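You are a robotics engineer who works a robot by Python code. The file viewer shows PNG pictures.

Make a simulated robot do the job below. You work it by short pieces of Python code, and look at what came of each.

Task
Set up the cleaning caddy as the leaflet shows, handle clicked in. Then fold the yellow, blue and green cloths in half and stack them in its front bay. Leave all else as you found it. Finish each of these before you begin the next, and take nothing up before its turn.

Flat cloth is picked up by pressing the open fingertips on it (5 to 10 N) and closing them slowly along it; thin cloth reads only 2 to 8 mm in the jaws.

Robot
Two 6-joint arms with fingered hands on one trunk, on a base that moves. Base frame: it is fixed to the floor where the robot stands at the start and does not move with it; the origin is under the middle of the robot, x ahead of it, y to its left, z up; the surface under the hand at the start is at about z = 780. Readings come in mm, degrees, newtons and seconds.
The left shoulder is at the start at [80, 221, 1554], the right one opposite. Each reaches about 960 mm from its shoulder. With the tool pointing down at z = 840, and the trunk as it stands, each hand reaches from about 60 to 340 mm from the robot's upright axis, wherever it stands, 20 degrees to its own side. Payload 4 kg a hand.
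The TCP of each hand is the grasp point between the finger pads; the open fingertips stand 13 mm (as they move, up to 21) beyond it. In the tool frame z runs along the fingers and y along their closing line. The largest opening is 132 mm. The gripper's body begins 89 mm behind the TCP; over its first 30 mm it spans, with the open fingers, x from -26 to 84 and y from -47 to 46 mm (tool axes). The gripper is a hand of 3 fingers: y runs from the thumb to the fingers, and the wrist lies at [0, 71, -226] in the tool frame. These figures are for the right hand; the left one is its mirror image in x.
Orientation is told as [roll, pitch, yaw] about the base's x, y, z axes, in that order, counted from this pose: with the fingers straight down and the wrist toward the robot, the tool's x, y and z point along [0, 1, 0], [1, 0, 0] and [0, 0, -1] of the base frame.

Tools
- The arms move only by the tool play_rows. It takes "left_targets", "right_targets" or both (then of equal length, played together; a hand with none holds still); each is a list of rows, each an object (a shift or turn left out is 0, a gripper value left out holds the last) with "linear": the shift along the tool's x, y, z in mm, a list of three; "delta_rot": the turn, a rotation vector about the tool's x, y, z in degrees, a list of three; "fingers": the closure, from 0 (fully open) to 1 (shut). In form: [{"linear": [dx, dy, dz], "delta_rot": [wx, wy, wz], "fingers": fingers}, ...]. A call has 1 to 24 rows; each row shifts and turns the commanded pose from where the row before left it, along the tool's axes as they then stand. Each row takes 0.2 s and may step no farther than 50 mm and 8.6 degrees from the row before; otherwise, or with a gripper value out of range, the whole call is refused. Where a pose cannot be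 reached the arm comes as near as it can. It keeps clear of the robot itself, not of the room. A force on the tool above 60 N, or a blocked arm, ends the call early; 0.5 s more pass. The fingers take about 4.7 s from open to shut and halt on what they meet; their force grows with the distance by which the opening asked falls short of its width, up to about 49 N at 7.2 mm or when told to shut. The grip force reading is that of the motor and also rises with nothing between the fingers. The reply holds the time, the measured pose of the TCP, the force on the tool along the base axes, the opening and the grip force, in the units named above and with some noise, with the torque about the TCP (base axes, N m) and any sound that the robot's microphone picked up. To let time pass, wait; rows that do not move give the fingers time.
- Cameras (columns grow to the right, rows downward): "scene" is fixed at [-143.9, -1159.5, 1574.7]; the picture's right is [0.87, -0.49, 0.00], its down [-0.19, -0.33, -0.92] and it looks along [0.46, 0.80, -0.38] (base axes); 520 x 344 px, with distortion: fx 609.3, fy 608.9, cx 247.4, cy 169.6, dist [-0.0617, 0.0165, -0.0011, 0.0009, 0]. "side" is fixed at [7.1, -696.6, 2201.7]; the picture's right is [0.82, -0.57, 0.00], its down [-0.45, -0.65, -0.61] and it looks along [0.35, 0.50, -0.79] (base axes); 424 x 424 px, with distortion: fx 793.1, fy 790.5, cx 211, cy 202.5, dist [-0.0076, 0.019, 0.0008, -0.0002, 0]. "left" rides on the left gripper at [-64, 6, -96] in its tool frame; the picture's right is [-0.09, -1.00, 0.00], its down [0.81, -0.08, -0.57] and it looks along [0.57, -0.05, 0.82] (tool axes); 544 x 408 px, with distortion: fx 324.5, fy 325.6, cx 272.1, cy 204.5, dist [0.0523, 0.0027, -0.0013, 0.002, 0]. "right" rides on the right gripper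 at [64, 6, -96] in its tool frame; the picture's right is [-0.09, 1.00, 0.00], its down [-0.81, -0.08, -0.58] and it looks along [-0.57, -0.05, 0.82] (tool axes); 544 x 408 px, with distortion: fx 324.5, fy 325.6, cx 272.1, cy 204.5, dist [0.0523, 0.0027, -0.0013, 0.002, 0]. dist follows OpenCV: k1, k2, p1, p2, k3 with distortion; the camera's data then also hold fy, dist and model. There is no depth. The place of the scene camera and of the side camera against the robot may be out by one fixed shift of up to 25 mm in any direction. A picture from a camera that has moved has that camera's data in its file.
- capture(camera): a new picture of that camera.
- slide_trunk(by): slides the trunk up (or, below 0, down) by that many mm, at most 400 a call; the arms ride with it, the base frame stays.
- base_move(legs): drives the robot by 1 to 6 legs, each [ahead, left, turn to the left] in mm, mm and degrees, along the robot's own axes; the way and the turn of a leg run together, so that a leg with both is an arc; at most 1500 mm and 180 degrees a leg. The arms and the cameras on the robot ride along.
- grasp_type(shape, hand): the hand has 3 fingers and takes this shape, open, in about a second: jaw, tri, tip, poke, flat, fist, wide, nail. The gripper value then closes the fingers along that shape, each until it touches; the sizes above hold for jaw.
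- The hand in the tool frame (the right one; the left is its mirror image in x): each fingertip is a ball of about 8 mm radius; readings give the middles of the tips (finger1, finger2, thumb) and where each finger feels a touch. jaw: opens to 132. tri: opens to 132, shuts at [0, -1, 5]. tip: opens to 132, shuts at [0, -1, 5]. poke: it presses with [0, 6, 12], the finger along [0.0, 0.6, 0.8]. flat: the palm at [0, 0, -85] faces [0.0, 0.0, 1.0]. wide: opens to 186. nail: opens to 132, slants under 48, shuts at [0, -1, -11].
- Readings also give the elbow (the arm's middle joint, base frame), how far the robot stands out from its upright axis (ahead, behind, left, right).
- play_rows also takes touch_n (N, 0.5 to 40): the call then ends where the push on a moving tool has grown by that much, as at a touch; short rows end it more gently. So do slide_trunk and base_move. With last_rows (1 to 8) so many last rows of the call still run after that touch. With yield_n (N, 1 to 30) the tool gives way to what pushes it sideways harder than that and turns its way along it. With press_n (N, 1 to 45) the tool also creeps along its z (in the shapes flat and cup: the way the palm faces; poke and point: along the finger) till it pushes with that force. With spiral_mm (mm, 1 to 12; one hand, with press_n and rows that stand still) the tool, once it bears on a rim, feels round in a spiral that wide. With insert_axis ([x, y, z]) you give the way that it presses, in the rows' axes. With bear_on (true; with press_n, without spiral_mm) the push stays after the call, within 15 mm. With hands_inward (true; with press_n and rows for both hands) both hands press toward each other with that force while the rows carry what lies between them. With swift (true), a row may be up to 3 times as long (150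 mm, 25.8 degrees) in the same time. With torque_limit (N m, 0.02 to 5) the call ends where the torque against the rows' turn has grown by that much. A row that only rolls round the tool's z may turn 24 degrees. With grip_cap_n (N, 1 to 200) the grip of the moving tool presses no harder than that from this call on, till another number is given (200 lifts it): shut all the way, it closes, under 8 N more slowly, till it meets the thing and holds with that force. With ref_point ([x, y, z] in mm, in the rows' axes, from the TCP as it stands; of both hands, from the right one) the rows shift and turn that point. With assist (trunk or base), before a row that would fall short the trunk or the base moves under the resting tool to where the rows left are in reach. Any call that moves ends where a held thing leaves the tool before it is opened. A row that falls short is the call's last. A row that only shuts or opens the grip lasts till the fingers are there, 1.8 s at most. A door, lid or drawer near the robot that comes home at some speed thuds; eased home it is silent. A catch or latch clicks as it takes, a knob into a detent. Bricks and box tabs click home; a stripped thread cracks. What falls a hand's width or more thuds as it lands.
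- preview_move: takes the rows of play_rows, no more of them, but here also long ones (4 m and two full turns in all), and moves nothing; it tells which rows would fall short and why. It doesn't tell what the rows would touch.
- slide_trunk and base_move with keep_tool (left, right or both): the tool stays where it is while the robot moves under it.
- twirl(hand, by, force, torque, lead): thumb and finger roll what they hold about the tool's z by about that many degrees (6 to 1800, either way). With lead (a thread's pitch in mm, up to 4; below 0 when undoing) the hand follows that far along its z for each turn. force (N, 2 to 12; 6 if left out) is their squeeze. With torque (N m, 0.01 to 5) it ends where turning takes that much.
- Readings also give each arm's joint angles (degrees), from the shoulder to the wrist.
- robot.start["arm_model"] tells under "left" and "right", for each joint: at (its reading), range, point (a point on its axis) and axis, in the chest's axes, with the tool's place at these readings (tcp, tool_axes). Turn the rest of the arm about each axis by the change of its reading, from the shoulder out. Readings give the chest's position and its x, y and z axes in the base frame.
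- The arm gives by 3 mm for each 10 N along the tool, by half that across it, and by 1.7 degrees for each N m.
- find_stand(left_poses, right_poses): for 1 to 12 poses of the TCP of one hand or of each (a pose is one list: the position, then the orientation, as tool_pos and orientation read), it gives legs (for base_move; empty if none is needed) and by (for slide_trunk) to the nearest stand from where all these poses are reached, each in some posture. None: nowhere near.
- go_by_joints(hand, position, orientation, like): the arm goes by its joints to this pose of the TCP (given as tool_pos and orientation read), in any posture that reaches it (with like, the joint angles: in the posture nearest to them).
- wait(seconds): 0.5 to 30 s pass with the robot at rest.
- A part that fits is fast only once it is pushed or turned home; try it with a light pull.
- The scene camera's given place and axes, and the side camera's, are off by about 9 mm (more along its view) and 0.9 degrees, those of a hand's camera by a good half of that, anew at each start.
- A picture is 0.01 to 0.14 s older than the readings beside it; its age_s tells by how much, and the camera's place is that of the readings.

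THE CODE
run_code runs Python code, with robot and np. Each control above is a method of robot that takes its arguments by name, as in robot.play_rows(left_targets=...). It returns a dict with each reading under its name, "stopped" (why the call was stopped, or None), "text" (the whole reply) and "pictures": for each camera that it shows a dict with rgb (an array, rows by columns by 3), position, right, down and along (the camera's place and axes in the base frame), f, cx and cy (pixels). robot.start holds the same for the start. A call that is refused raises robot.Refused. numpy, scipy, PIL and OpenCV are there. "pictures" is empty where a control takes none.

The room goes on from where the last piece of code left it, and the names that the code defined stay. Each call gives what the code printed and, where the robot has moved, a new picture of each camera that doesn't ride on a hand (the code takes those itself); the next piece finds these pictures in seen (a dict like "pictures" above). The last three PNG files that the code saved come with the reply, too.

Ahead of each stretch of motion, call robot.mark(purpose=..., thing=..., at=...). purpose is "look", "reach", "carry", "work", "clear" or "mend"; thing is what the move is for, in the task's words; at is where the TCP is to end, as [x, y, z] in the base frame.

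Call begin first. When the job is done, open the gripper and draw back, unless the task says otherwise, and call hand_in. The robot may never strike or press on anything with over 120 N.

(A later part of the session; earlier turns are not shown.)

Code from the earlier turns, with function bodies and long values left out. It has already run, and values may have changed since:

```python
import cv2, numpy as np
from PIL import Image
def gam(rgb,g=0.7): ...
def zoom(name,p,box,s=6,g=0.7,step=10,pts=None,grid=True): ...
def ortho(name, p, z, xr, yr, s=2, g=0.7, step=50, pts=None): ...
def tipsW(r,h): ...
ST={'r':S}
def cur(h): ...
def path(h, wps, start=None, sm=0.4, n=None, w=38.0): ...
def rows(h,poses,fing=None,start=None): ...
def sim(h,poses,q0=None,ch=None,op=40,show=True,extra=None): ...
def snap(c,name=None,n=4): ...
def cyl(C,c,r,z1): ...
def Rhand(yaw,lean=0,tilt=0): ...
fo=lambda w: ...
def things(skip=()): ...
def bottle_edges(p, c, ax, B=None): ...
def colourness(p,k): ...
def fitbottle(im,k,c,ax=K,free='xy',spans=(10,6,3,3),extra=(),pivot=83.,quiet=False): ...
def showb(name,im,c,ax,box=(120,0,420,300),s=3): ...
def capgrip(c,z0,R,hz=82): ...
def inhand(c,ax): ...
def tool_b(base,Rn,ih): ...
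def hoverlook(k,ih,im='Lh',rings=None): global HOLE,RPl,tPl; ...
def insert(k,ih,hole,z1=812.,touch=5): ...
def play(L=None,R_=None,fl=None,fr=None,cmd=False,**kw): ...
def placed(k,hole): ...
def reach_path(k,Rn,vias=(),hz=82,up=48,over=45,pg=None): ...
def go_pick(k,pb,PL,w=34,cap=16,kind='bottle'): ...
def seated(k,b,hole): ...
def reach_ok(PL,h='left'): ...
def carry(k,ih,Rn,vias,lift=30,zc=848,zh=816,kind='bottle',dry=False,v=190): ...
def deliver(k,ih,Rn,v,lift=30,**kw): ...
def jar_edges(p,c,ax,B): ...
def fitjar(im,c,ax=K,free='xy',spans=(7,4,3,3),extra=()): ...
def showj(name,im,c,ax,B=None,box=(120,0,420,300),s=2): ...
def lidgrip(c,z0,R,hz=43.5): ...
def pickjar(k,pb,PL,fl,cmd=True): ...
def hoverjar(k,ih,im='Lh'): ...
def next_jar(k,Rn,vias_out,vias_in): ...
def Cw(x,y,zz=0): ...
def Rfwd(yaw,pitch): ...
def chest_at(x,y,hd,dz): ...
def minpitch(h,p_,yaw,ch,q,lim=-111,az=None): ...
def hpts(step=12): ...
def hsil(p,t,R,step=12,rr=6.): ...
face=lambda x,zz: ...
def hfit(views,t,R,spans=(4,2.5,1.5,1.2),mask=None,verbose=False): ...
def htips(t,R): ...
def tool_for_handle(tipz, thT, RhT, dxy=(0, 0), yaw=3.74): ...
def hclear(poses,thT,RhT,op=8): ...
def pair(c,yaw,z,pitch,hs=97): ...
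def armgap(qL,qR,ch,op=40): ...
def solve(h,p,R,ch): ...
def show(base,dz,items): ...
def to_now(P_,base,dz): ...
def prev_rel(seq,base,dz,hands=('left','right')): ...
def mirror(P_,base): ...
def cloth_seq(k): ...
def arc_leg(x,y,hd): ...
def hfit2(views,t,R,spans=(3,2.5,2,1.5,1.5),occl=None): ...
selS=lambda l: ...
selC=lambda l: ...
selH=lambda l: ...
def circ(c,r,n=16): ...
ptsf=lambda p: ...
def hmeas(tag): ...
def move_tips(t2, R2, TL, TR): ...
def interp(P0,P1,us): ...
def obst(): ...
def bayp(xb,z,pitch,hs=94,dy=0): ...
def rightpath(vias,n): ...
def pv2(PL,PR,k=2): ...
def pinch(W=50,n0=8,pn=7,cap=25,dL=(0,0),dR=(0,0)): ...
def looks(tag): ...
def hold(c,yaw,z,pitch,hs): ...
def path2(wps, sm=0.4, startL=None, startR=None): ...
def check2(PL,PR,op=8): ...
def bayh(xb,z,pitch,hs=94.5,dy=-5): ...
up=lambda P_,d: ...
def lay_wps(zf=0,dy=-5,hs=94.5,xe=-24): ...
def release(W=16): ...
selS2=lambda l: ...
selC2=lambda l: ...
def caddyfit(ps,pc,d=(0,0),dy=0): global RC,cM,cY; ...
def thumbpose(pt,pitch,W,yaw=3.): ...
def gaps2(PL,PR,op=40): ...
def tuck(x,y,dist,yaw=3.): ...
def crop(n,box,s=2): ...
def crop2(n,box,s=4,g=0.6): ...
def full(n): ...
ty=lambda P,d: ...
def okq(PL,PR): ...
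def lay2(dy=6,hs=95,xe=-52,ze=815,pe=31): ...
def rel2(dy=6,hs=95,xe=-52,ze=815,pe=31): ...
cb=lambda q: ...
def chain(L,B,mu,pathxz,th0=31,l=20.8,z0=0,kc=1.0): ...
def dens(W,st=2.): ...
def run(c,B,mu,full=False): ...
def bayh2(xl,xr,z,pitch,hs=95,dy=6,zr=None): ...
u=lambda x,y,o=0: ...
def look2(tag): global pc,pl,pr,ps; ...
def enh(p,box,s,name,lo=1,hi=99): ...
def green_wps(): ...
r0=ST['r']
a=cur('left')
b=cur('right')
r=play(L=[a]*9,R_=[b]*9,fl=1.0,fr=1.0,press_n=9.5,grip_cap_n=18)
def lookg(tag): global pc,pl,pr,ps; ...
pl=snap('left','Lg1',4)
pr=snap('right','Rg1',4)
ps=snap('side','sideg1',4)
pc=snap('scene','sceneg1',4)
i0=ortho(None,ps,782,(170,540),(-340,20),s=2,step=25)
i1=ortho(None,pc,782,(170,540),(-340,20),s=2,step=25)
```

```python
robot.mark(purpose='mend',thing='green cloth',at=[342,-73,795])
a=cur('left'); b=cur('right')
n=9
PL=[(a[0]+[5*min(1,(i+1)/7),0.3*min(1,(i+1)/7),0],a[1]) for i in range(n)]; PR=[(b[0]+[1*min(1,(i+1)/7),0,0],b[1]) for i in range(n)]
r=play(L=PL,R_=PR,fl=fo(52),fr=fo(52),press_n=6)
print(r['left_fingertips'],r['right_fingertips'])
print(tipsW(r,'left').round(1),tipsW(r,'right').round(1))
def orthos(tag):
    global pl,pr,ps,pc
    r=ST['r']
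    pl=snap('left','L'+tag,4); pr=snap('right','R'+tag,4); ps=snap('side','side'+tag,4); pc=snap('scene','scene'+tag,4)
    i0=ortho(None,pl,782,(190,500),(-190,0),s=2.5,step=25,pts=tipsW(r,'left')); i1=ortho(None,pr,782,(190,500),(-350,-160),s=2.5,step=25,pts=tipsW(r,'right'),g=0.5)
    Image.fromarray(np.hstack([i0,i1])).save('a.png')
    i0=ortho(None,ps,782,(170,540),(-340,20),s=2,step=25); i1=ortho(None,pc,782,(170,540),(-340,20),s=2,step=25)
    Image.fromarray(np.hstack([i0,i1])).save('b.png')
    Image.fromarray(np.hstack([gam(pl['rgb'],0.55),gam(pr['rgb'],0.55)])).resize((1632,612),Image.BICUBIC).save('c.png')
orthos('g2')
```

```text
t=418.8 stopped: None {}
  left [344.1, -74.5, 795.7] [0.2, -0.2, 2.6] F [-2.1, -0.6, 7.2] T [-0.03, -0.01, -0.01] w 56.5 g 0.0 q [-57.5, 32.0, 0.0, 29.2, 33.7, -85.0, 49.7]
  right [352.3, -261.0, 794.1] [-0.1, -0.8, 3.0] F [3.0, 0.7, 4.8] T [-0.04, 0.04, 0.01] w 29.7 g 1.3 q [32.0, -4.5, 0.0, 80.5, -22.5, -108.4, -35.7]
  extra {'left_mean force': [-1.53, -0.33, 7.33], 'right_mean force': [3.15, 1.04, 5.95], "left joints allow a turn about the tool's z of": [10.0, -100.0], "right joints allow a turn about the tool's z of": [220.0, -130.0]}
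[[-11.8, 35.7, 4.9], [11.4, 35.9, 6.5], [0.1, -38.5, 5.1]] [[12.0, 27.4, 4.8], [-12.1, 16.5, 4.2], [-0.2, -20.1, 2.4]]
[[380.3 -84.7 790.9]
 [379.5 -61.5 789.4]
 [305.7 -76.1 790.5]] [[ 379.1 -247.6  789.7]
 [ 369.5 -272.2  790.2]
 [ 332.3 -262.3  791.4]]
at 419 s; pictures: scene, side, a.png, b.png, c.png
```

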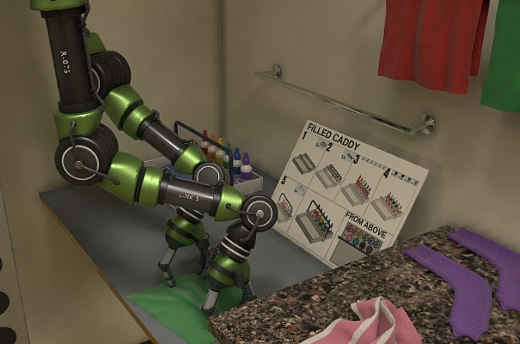

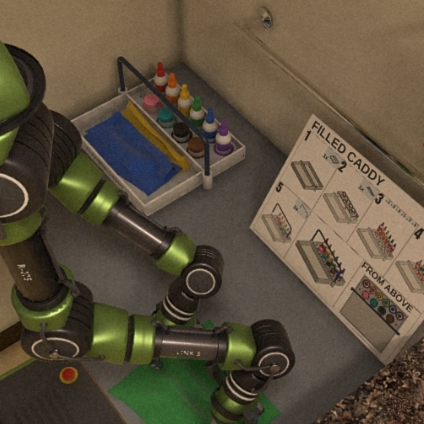

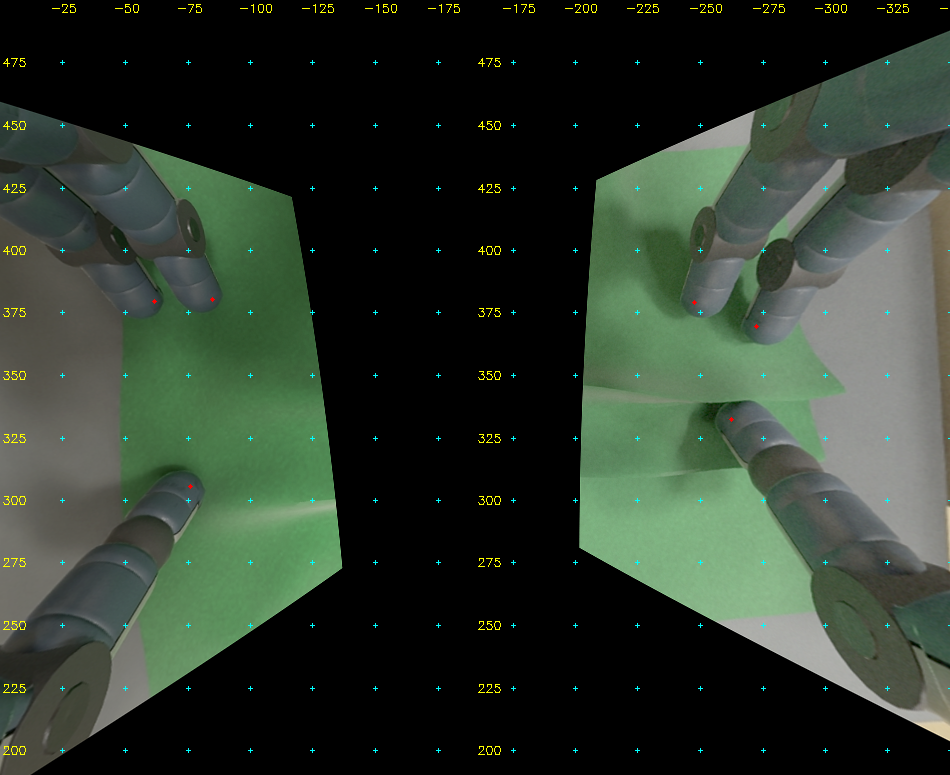

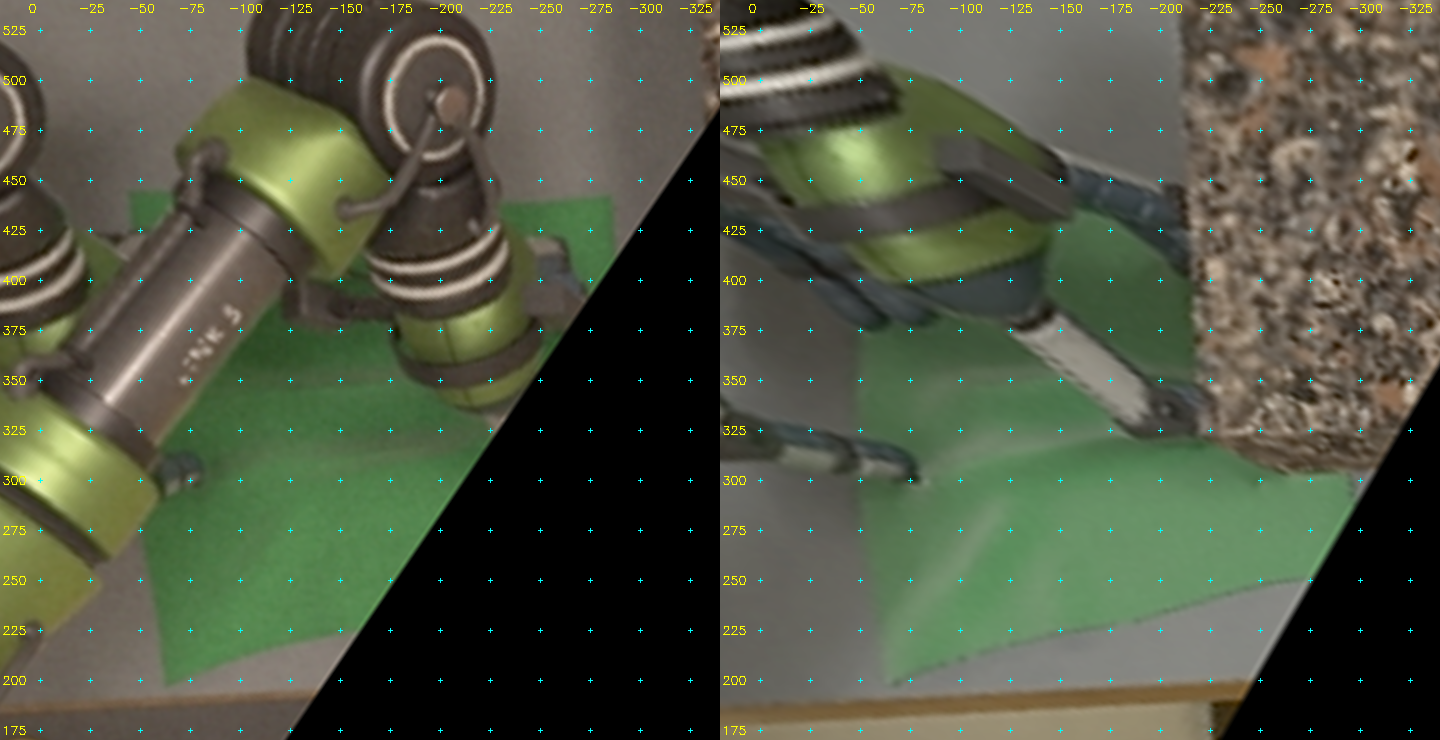

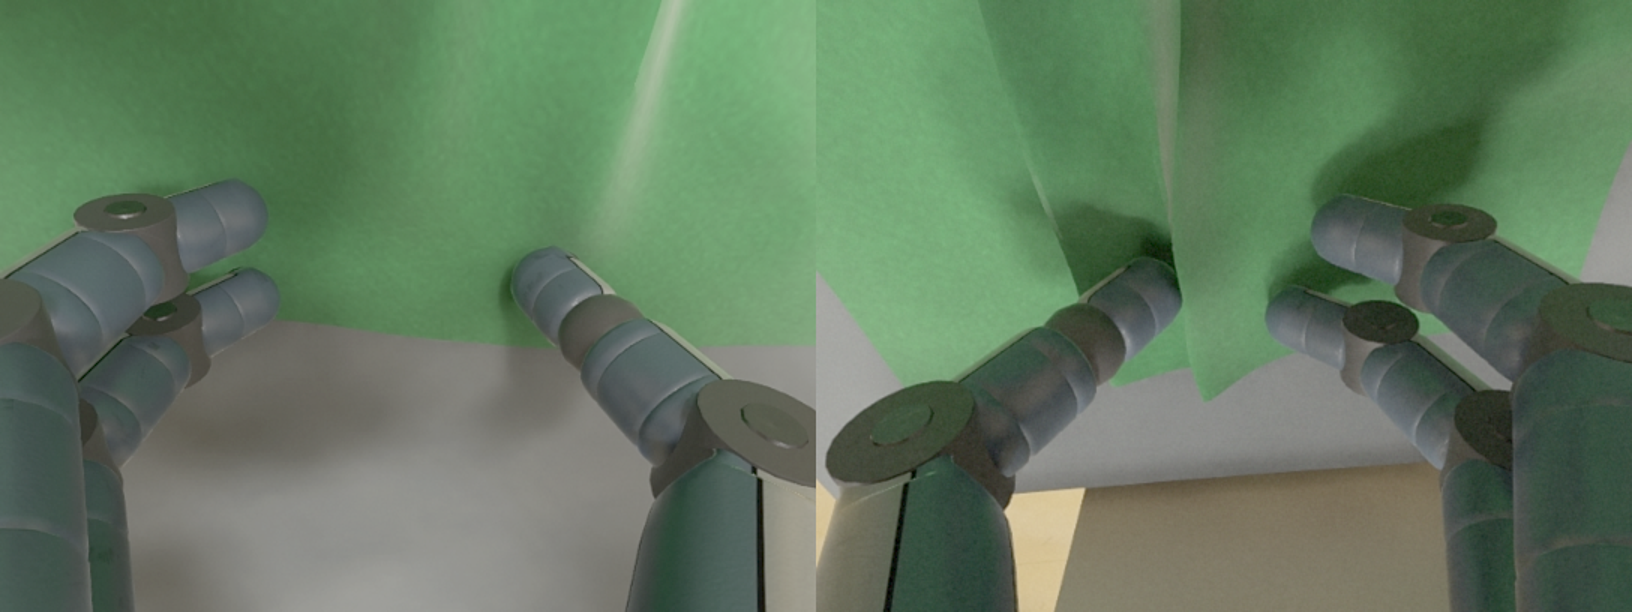

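```python
robot.mark(purpose='mend',thing='green cloth',at=[310,-78,803])
a=cur('left'); b=cur('right')
A1=((a[0]+[0,0,9],a[1]),(b[0]+[0,-1,16],ty(b,2)[1]))
A2=((np.array([328,-76,805]),Rfwd(2,0.7)),(b[0]+[-4,-4,38],Rfwd(3,6)))
A3=((np.array([309.5,-78,804]),Rfwd(1.5,0.7)),(np.array([330,-266,836]),Rfwd(3,7)))
PL,PR=path2([(A1,45),(A2,50),(A3,45)],sm=0.2); bad=okq(PL,PR); print(len(PL),bad,gaps2(PL,PR,op=52))
if not bad:
    r=play(L=PL,R_=PR,fl=fo(51),fr=[fo(32)]*2+[fo(52)]*(len(PL)-2))
    print(tipsW(r,'left').round(1),tipsW(r,'right').round(1))
    orthos('g3')
```

```text
8 [] [8, 9, 10, 13, 17, 19, 19, 20]
t=420.9 stopped: None {}
  left [310.0, -77.7, 801.7] [0.0, -1.2, 1.6] F [0.7, 0.3, 0.5] T [-0.05, 0.09, -0.01] w 52.0 g 0.0 q [-61.4, 25.2, 0.0, 42.4, 33.9, -88.1, 55.4]
  right [329.5, -266.0, 834.2] [0.2, -6.6, 3.0] F [0.4, 0.4, -0.4] T [-0.04, 0.08, 0.0] w 51.1 g 0.2 q [37.8, -11.6, 0.0, 95.3, -22.2, -108.9, -43.3]
  extra {"left joints allow a turn about the tool's z of": [40.0, -100.0], "right joints allow a turn about the tool's z of": [20.0, -70.0]}
[[344.8 -89.2 797.3]
 [345.3 -64.1 796.8]
 [275.5 -78.9 796.8]] [[ 362.4 -252.5  833.3]
 [ 365.  -276.1  833. ]
 [ 295.6 -268.   825.7]]
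at 421 s; pictures: scene, side, a.png, b.png, c.png
```

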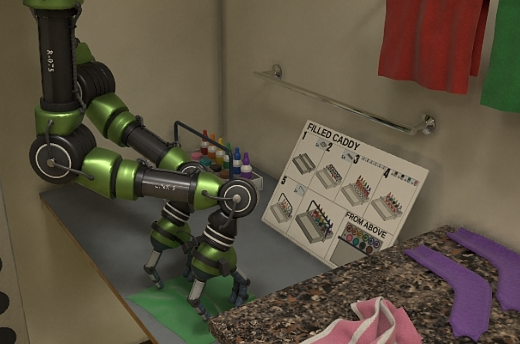

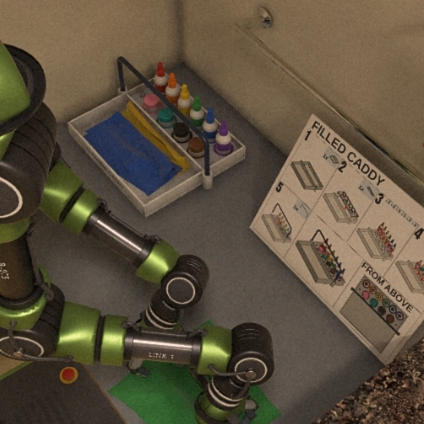

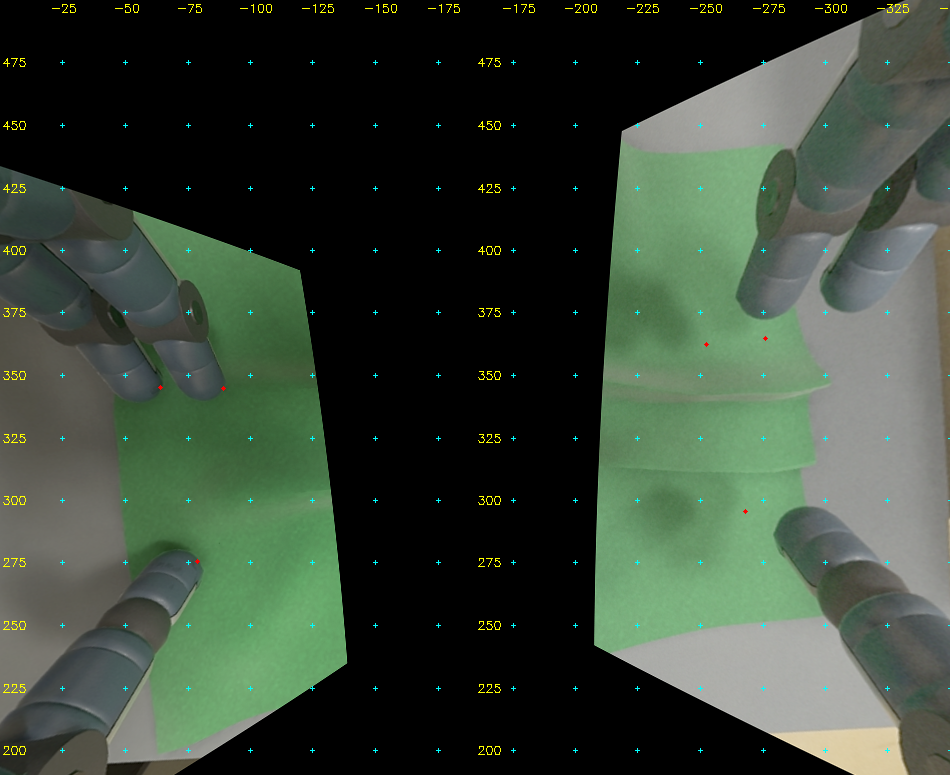

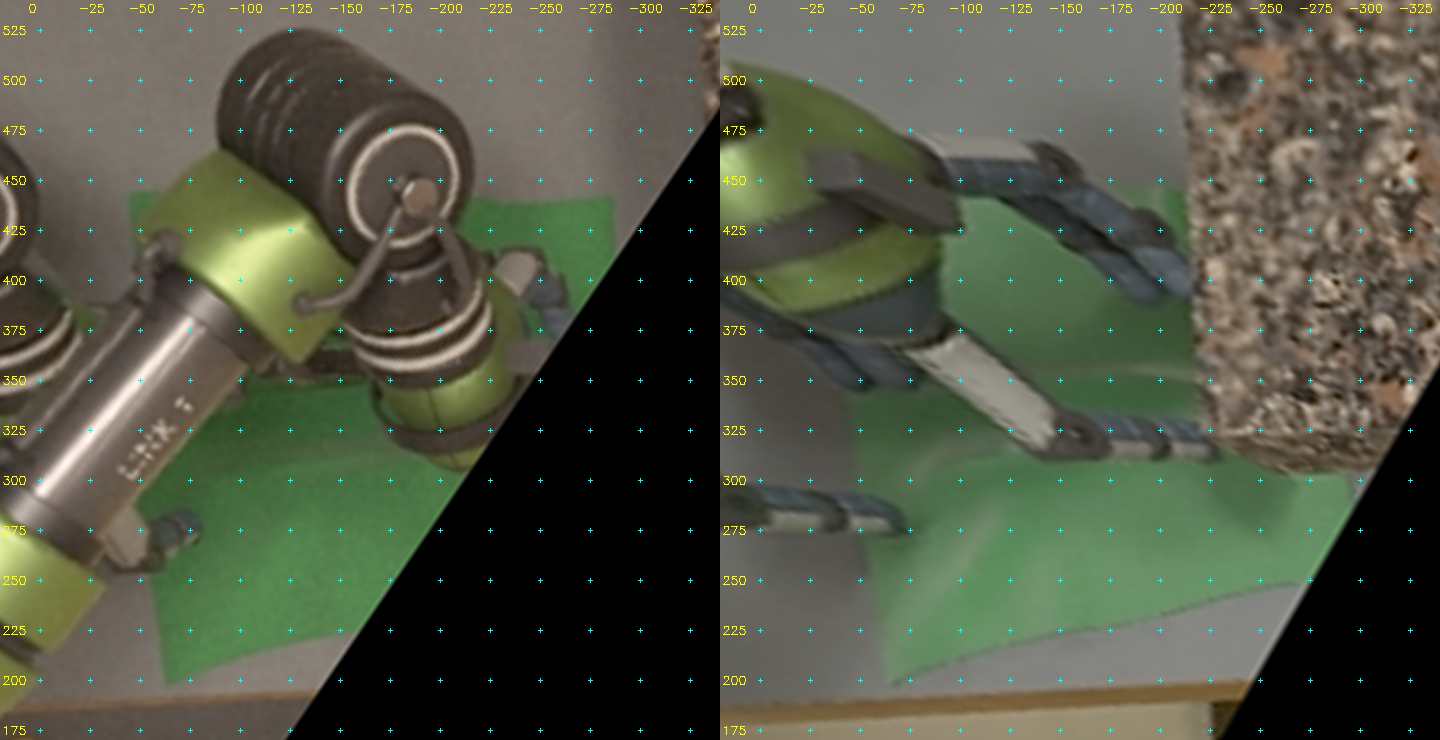

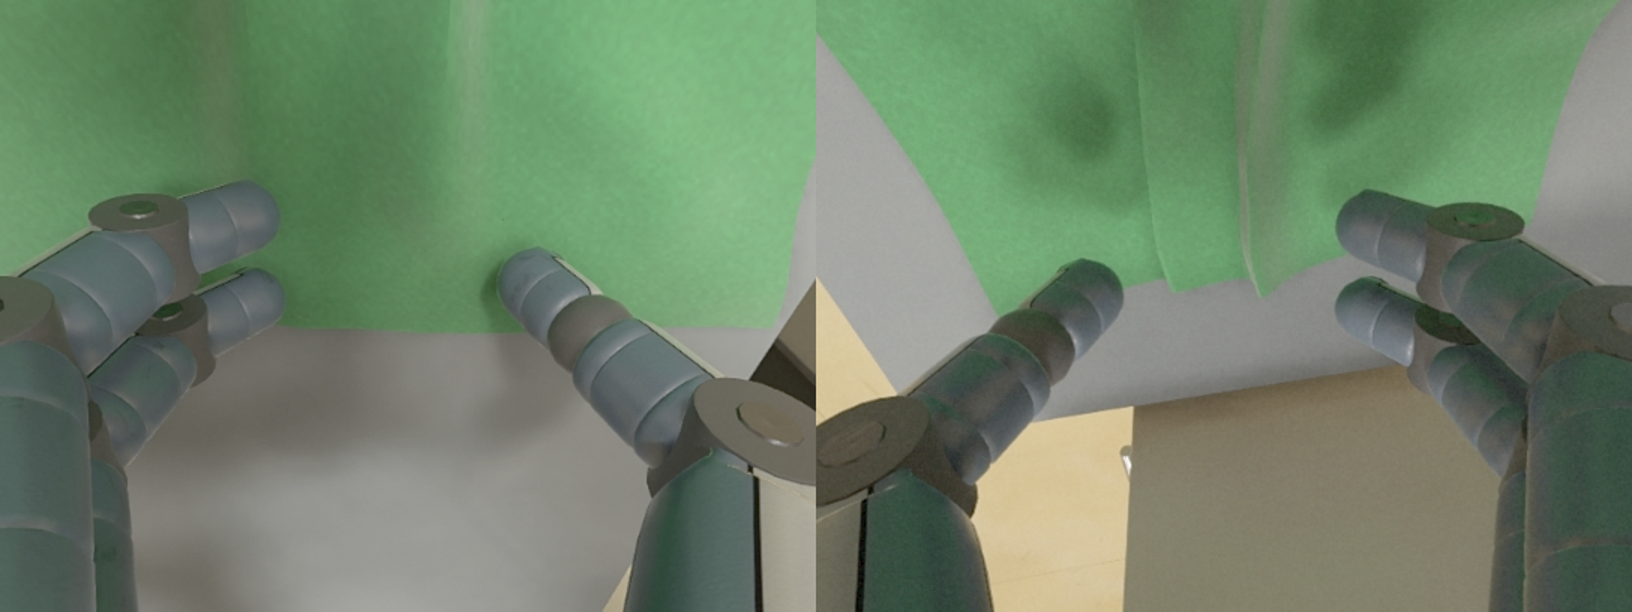

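```python
b=cur('right')
P1=path('right',[(np.array([300,-268,822]),Rfwd(3,6),28),(np.array([285,-269,810]),Rfwd(3,5),24),(np.array([285,-269,799]),Rfwd(3,5),25)],sm=0.2)
P2=path('right',[(np.array([231,-271,799]),Rfwd(3,5),40)],start=P1[-1],sm=0.3)
print(len(P1),len(P2)); al=P1+P2
print([l[:200] for l in robot.preview_move(right_targets=rows('right',al))['text'].split('\n') if 'fingertips' not in l])
sim('right',al,op=20,extra=obst()); print(gaps2([cur('left')]*len(al),al,op=50))
```

```text
13 9
['every row is in reach']
right 22 rows; ik err 0.1 end [ 52. -19.  95. -28. -97. -53.] min [  37.  -19.   91.  -28. -109.  -53.] max [ 52. -12.  95. -22. -97. -43.] 
    [(39, 'counter', 'palm', 12), (95, 'table', 'palm', 12), (133, 'heap', 'palm', 7), (281, 'leaflet', 'fing', 0)]
[20, 19, 19, 19, 20, 21, 22, 23, 24, 25, 25, 25, 25, 27, 30, 36, 41, 47, 52, 59, 64, 65]
at 421 s; pictures: scene, side
```

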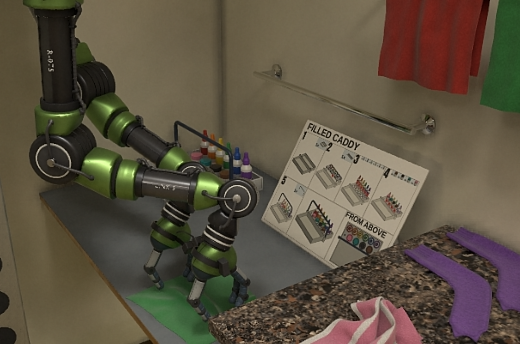

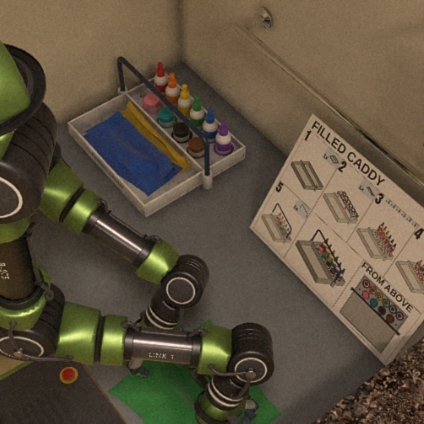

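```python
robot.mark(purpose='mend',thing='green cloth',at=[231,-271,795])
P1=path('right',[(np.array([298,-268,822]),Rfwd(3,6),32),(np.array([282,-269,810]),Rfwd(3,5),26),(np.array([282,-269,799]),Rfwd(3,5),28)],sm=0.2)
r=play(R_=P1,fr=fo(13))
s=cur('right')
P2=[s]*3+path('right',[(np.array([230,-271,s[0][2]]),Rfwd(3,5),40)],start=s,sm=0.3)
r=play(R_=P2,press_n=3.5)
print(tipsW(r,'right').round(1))
orthos('g4')
```

```text
t=423.9 stopped: None {}
  right [281.8, -269.2, 798.6] [-0.2, -5.5, 3.0] F [0.3, 0.2, -0.3] T [-0.03, 0.06, 0.02] w 13.0 g 0.0 q [43.8, -14.8, 0.0, 91.7, -24.9, -100.8, -46.1]
  extra {"right joints allow a turn about the tool's z of": [220.0, -50.0]}
t=426.8 stopped: None {}
  right [232.9, -271.5, 796.4] [-0.2, -4.7, 3.0] F [6.2, 0.6, 7.5] T [-0.01, 0.15, 0.01] w 11.8 g 0.0 q [52.0, -18.8, 0.0, 94.2, -28.5, -96.5, -52.7]
  extra {"right joints allow a turn about the tool's z of": [240.0, -20.0]}
[[ 246.2 -258.4  793.1]
 [ 247.9 -282.9  792.5]
 [ 219.7 -272.2  790.9]]
at 427 s; pictures: scene, side, a.png, b.png, c.png
```

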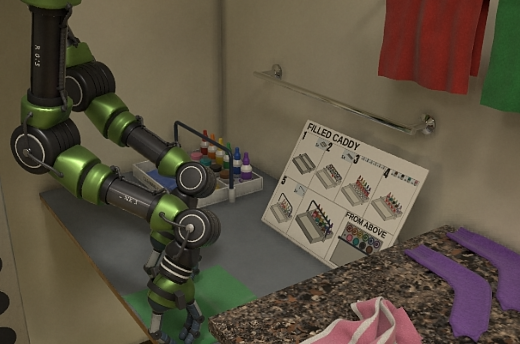

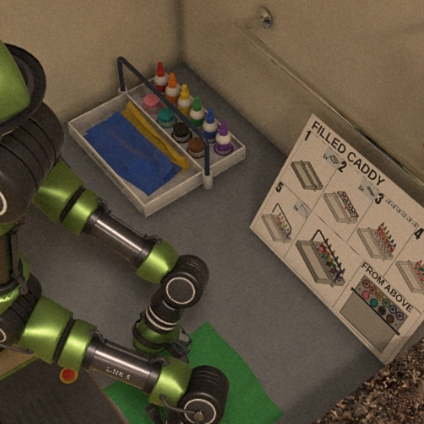

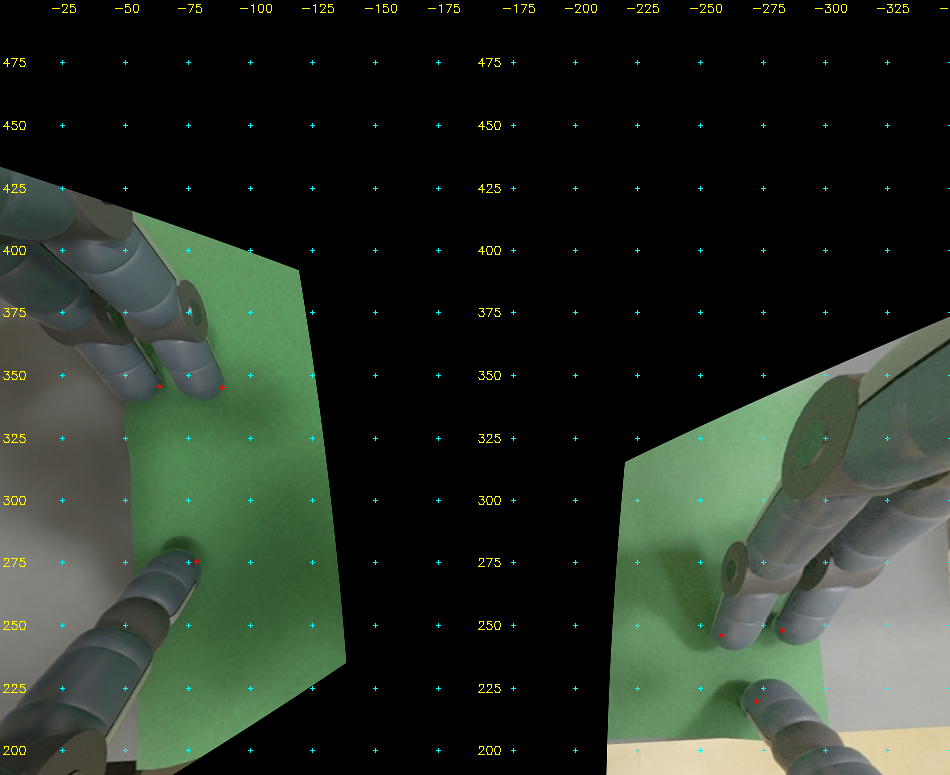

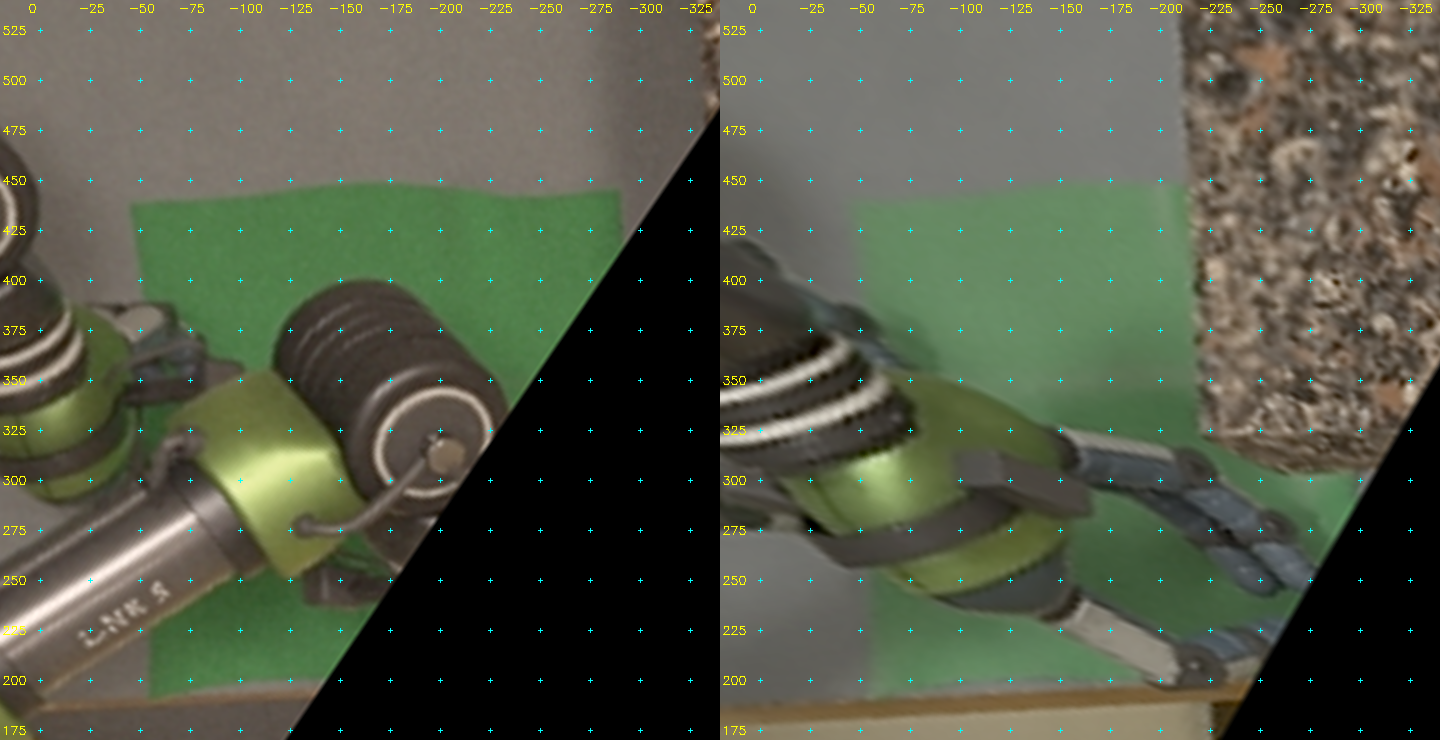

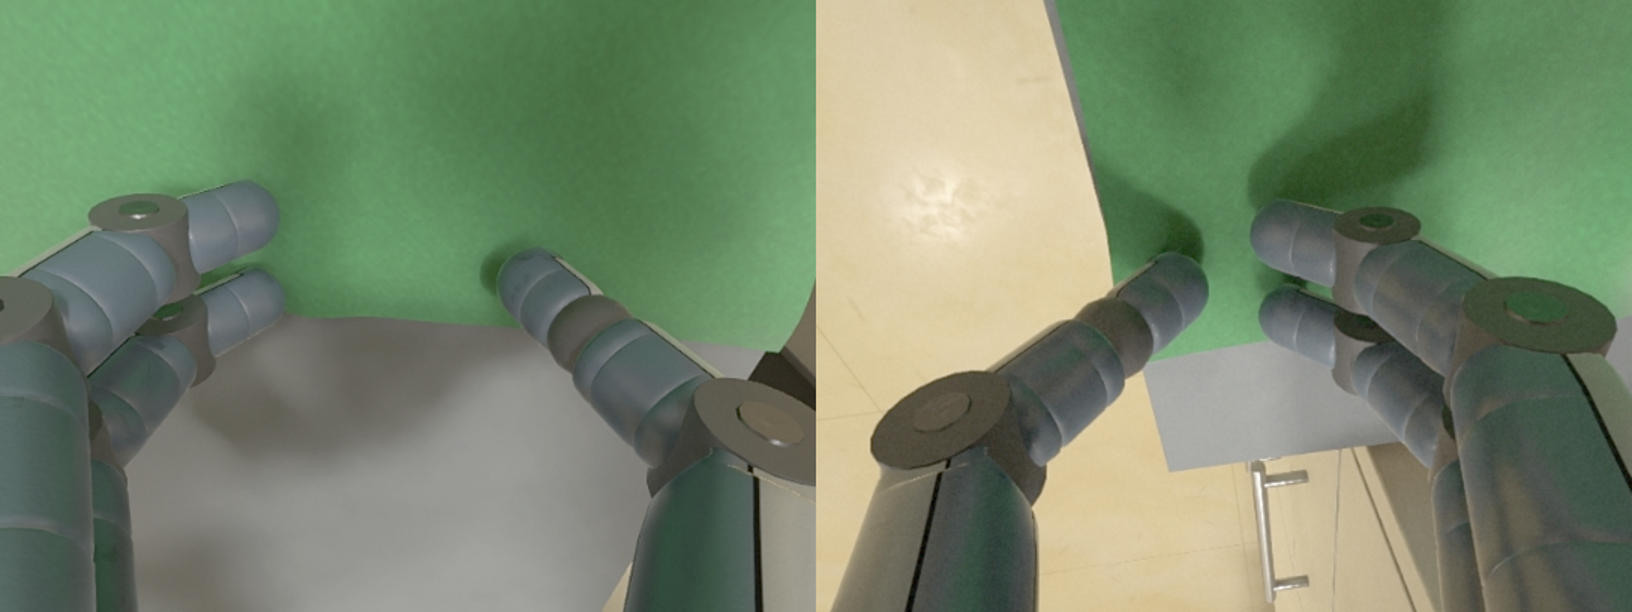

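```python
robot.mark(purpose='reach',thing='green cloth',at=[309,-81,795])
a=cur('left'); b=cur('right')
La=(np.array([309.3,-80.5,802]),Rfwd(1.5,0.8))
PL,PR=path2([((La,(b[0]+[1,0,12],b[1])),45),((La,(np.array([305,-269.5,808]),Rfwd(1.5,1))),75),((La,(np.array([314,-269,802]),Rfwd(1.5,0.4))),35)],sm=0.25)
bad=okq(PL,PR); print(len(PL),bad,gaps2(PL,PR,op=48))
if not bad:
    r0=play(L=PL,R_=PR,fl=fo(48),fr=[fo(13)]+[fo(48)]*(len(PL)-1))
    orthos('g5')
    print(tipsW(r0,'left').round(1),tipsW(r0,'right').round(1))
```

```text
3 [] [50, 16, 11]
t=428.7 stopped: None {}
  left [309.0, -80.1, 802.1] [0.3, -0.7, 1.6] F [0.6, 0.0, -0.1] T [0.0, 0.11, -0.01] w 47.2 g 0.2 q [-61.5, 26.2, 0.0, 40.8, 34.2, -88.0, 55.3]
  right [312.0, -268.4, 798.3] [0.4, -0.3, 1.4] F [0.3, -0.3, -0.7] T [0.04, 0.07, 0.01] w 47.7 g 0.1 q [37.6, -8.5, 0.0, 85.2, -24.6, -108.0, -40.0]
  extra {"left joints allow a turn about the tool's z of": [30.0, -100.0], "right joints allow a turn about the tool's z of": [30.0, -90.0]}
[[340.6 -90.7 797.7]
 [339.9 -66.7 797.7]
 [276.7 -81.  797.8]] [[ 343.9 -255.4  793.3]
 [ 344.6 -280.4  793.2]
 [ 277.7 -269.1  794.1]]
at 429 s; pictures: scene, side, a.png, b.png, c.png
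```

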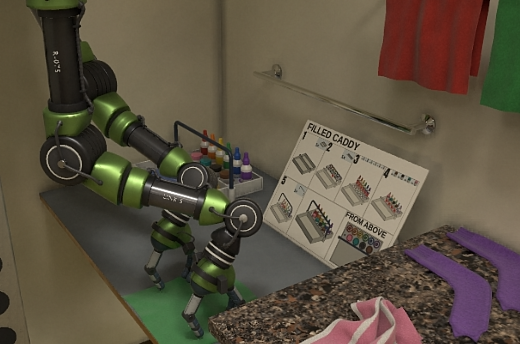

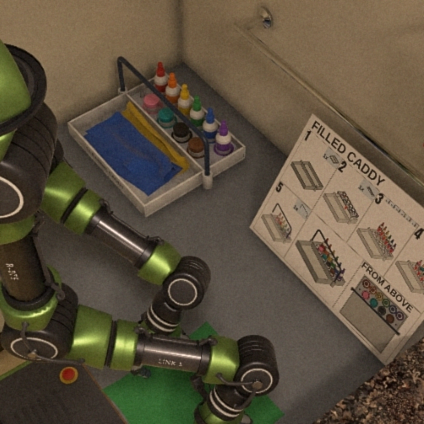

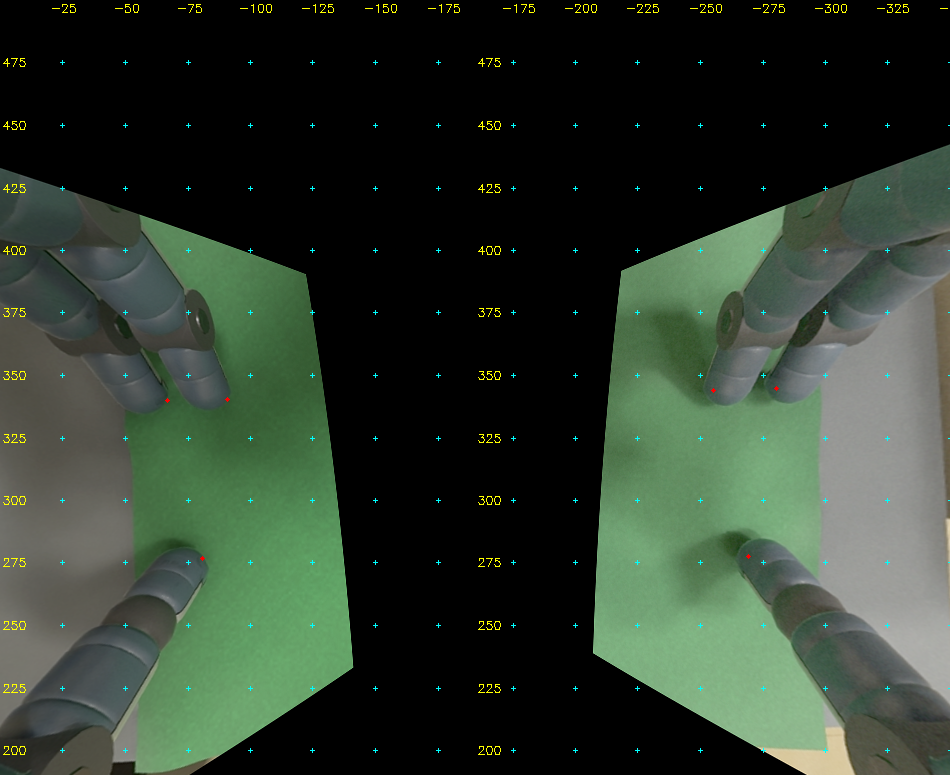

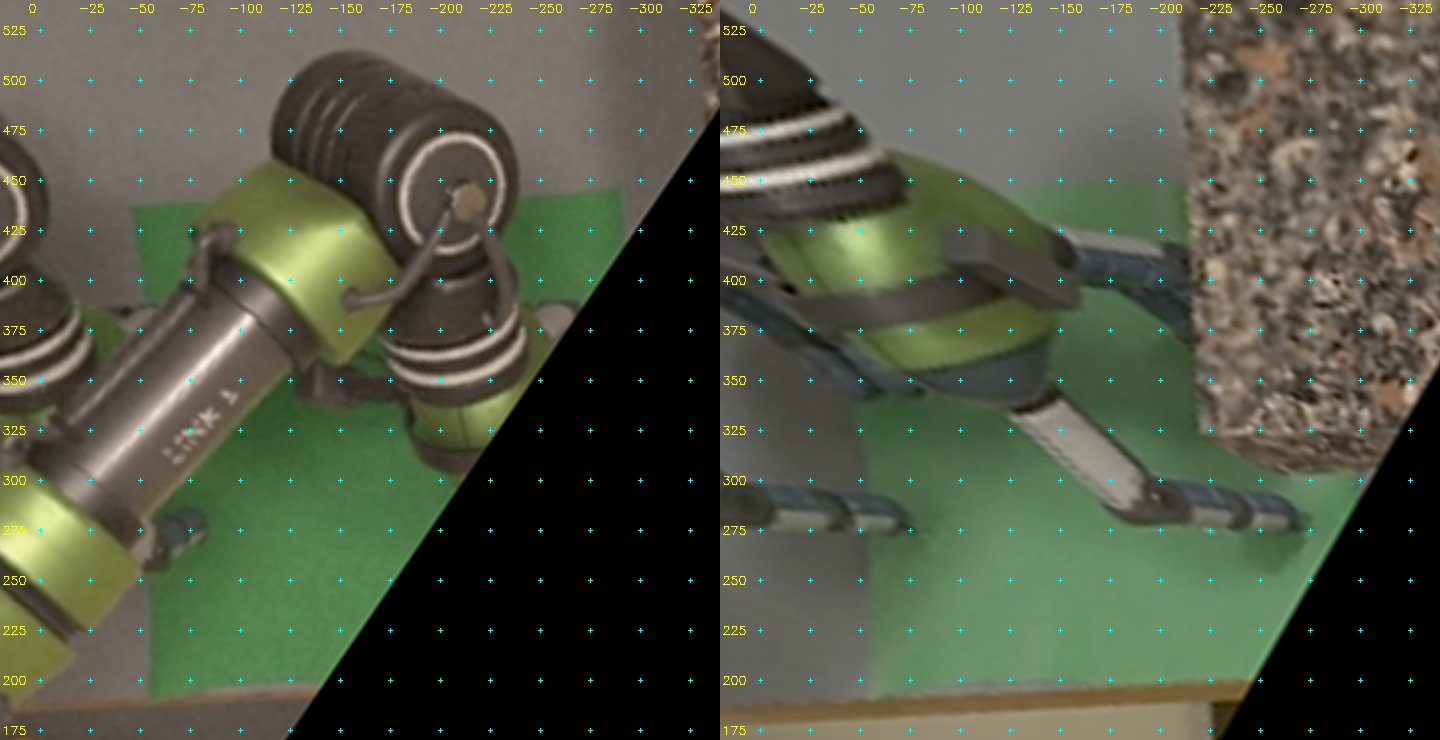

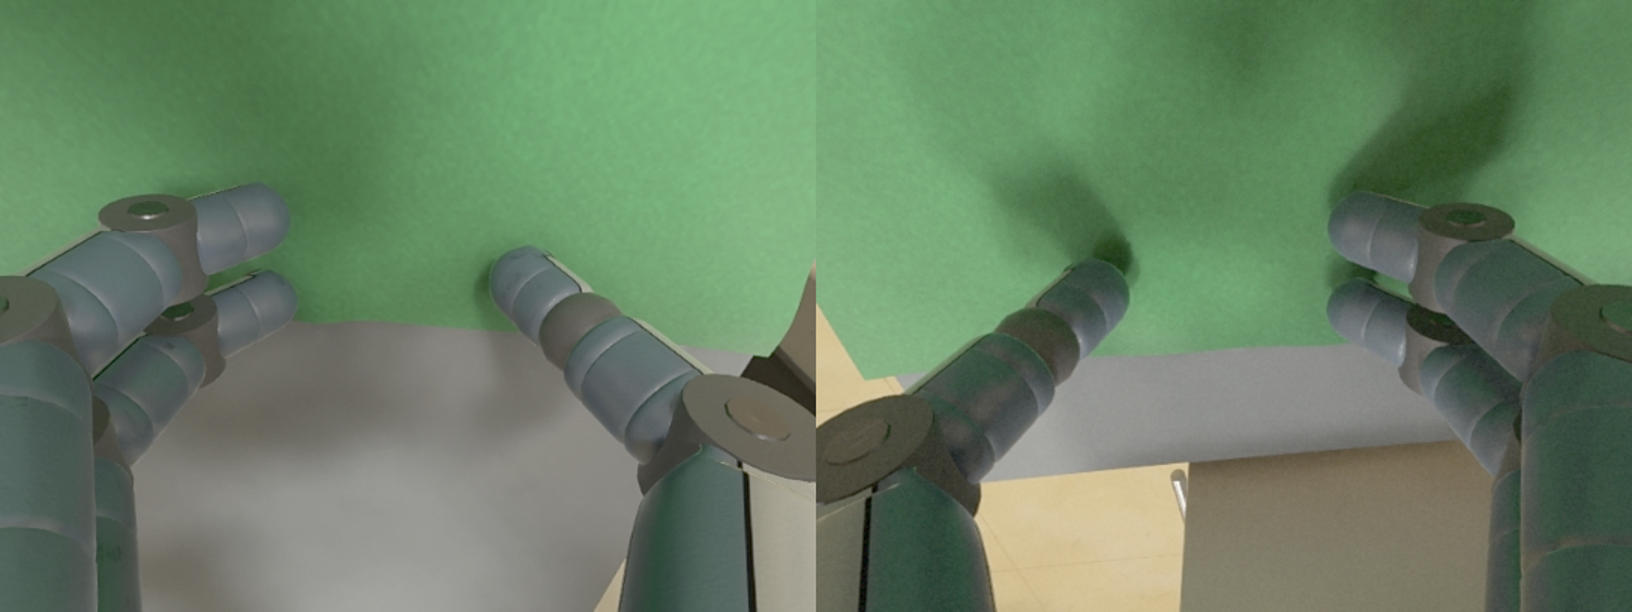

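```python
r0=ST['r']
a=(np.array([309.3,-80.5,798]),Rfwd(1.5,0.9)); b=(np.array([314,-268.6,797.5]),Rfwd(1.5,0.6))
r=play(L=[a]*6,R_=[b]*6,press_n=9.5,grip_cap_n=18)
for h in('left','right'):
    print(h,'dT',np.round(np.array(r[h+'_ft_torque'])-r0[h+'_ft_torque'],2).tolist(),r[h+'_fingertips'],tipsW(r,h).round(1).tolist())
```

```text
t=430.0 stopped: None {}
  left [309.0, -80.6, 794.9] [-0.4, -0.5, 1.1] F [-0.1, 0.7, 9.0] T [0.08, 0.1, -0.02] w 48.8 g 0.0 q [-61.3, 27.7, 0.0, 36.7, 34.5, -85.9, 52.9]
  right [313.5, -269.0, 795.0] [-0.1, -0.3, 1.5] F [-2.4, 2.1, 10.0] T [-0.01, 0.33, -0.11] w 49.0 g 0.1 q [37.3, -8.1, 0.0, 84.0, -24.7, -107.2, -39.3]
  extra {'left_mean force': [-0.29, 1.46, 9.39], 'right_mean force': [-1.33, 1.36, 8.5], "left joints allow a turn about the tool's z of": [20.0, -100.0], "right joints allow a turn about the tool's z of": [200.0, -100.0]}
left dT [0.08, -0.01, -0.01] [[-11.5, 31.2, 4.7], [12.5, 31.2, 4.8], [0.0, -32.4, 3.9]] [[340.5, -91.5, 790.6], [340.0, -67.5, 790.3], [276.6, -81.2, 790.7]]
right dT [-0.05, 0.26, -0.12] [[12.2, 32.2, 5.3], [-12.8, 32.3, 5.2], [0.1, -34.3, 4.0]] [[345.4, -256.0, 789.8], [346.2, -281.0, 790.0], [279.2, -269.8, 790.8]]
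at 430 s; pictures: scene, side
```

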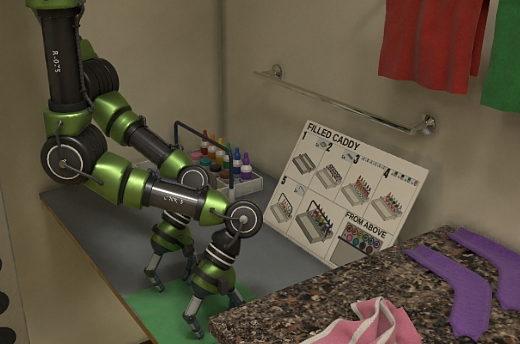

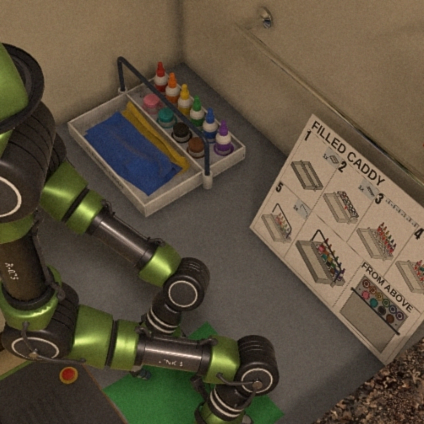

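```python
a=cur('left'); b=cur('right'); b2=ty(b,-0.3)
f=[fo(48)]*2+[1.0]*9
r=play(L=[a]*11,R_=[b2]*11,fl=f,fr=f,press_n=9.5,grip_cap_n=18)
print(r['left_fingertips'],r['right_fingertips'])
print(tipsW(r,'left').round(1),tipsW(r,'right').round(1))
orthos('g6')
```

```text
t=435.2 stopped: None {}
  left [308.8, -82.1, 793.4] [-0.6, -0.6, 1.1] F [-0.7, 0.2, 9.6] T [-0.06, 0.15, 0.0] w 10.0 g 17.2 q [-61.4, 28.0, 0.0, 36.0, 34.6, -85.3, 52.6]
  right [314.7, -269.8, 791.6] [-0.3, -0.3, 1.6] F [1.9, 0.4, 9.8] T [-0.06, 0.18, 0.03] w 12.6 g 17.8 q [37.1, -7.8, 0.0, 83.2, -24.7, -106.6, -38.9]
  extra {'left_mean force': [-0.2, 0.73, 9.02], 'right_mean force': [0.99, 1.07, 9.01], "left joints allow a turn about the tool's z of": [20.0, -100.0], "right joints allow a turn about the tool's z of": [200.0, -100.0]}
[[-12.0, -3.2, 3.0], [12.7, 3.3, -0.4], [0.6, -14.3, 0.7]] [[11.4, 3.4, 2.4], [-12.3, 2.2, 2.3], [0.4, -11.8, 0.3]]
[[305.9 -94.2 790.5]
 [311.9 -69.3 793.7]
 [294.5 -81.8 792.5]] [[ 317.8 -258.3  789.2]
 [ 317.3 -282.   789.4]
 [ 302.9 -269.7  791.2]]
at 435 s; pictures: scene, side, a.png, b.png, c.png
```

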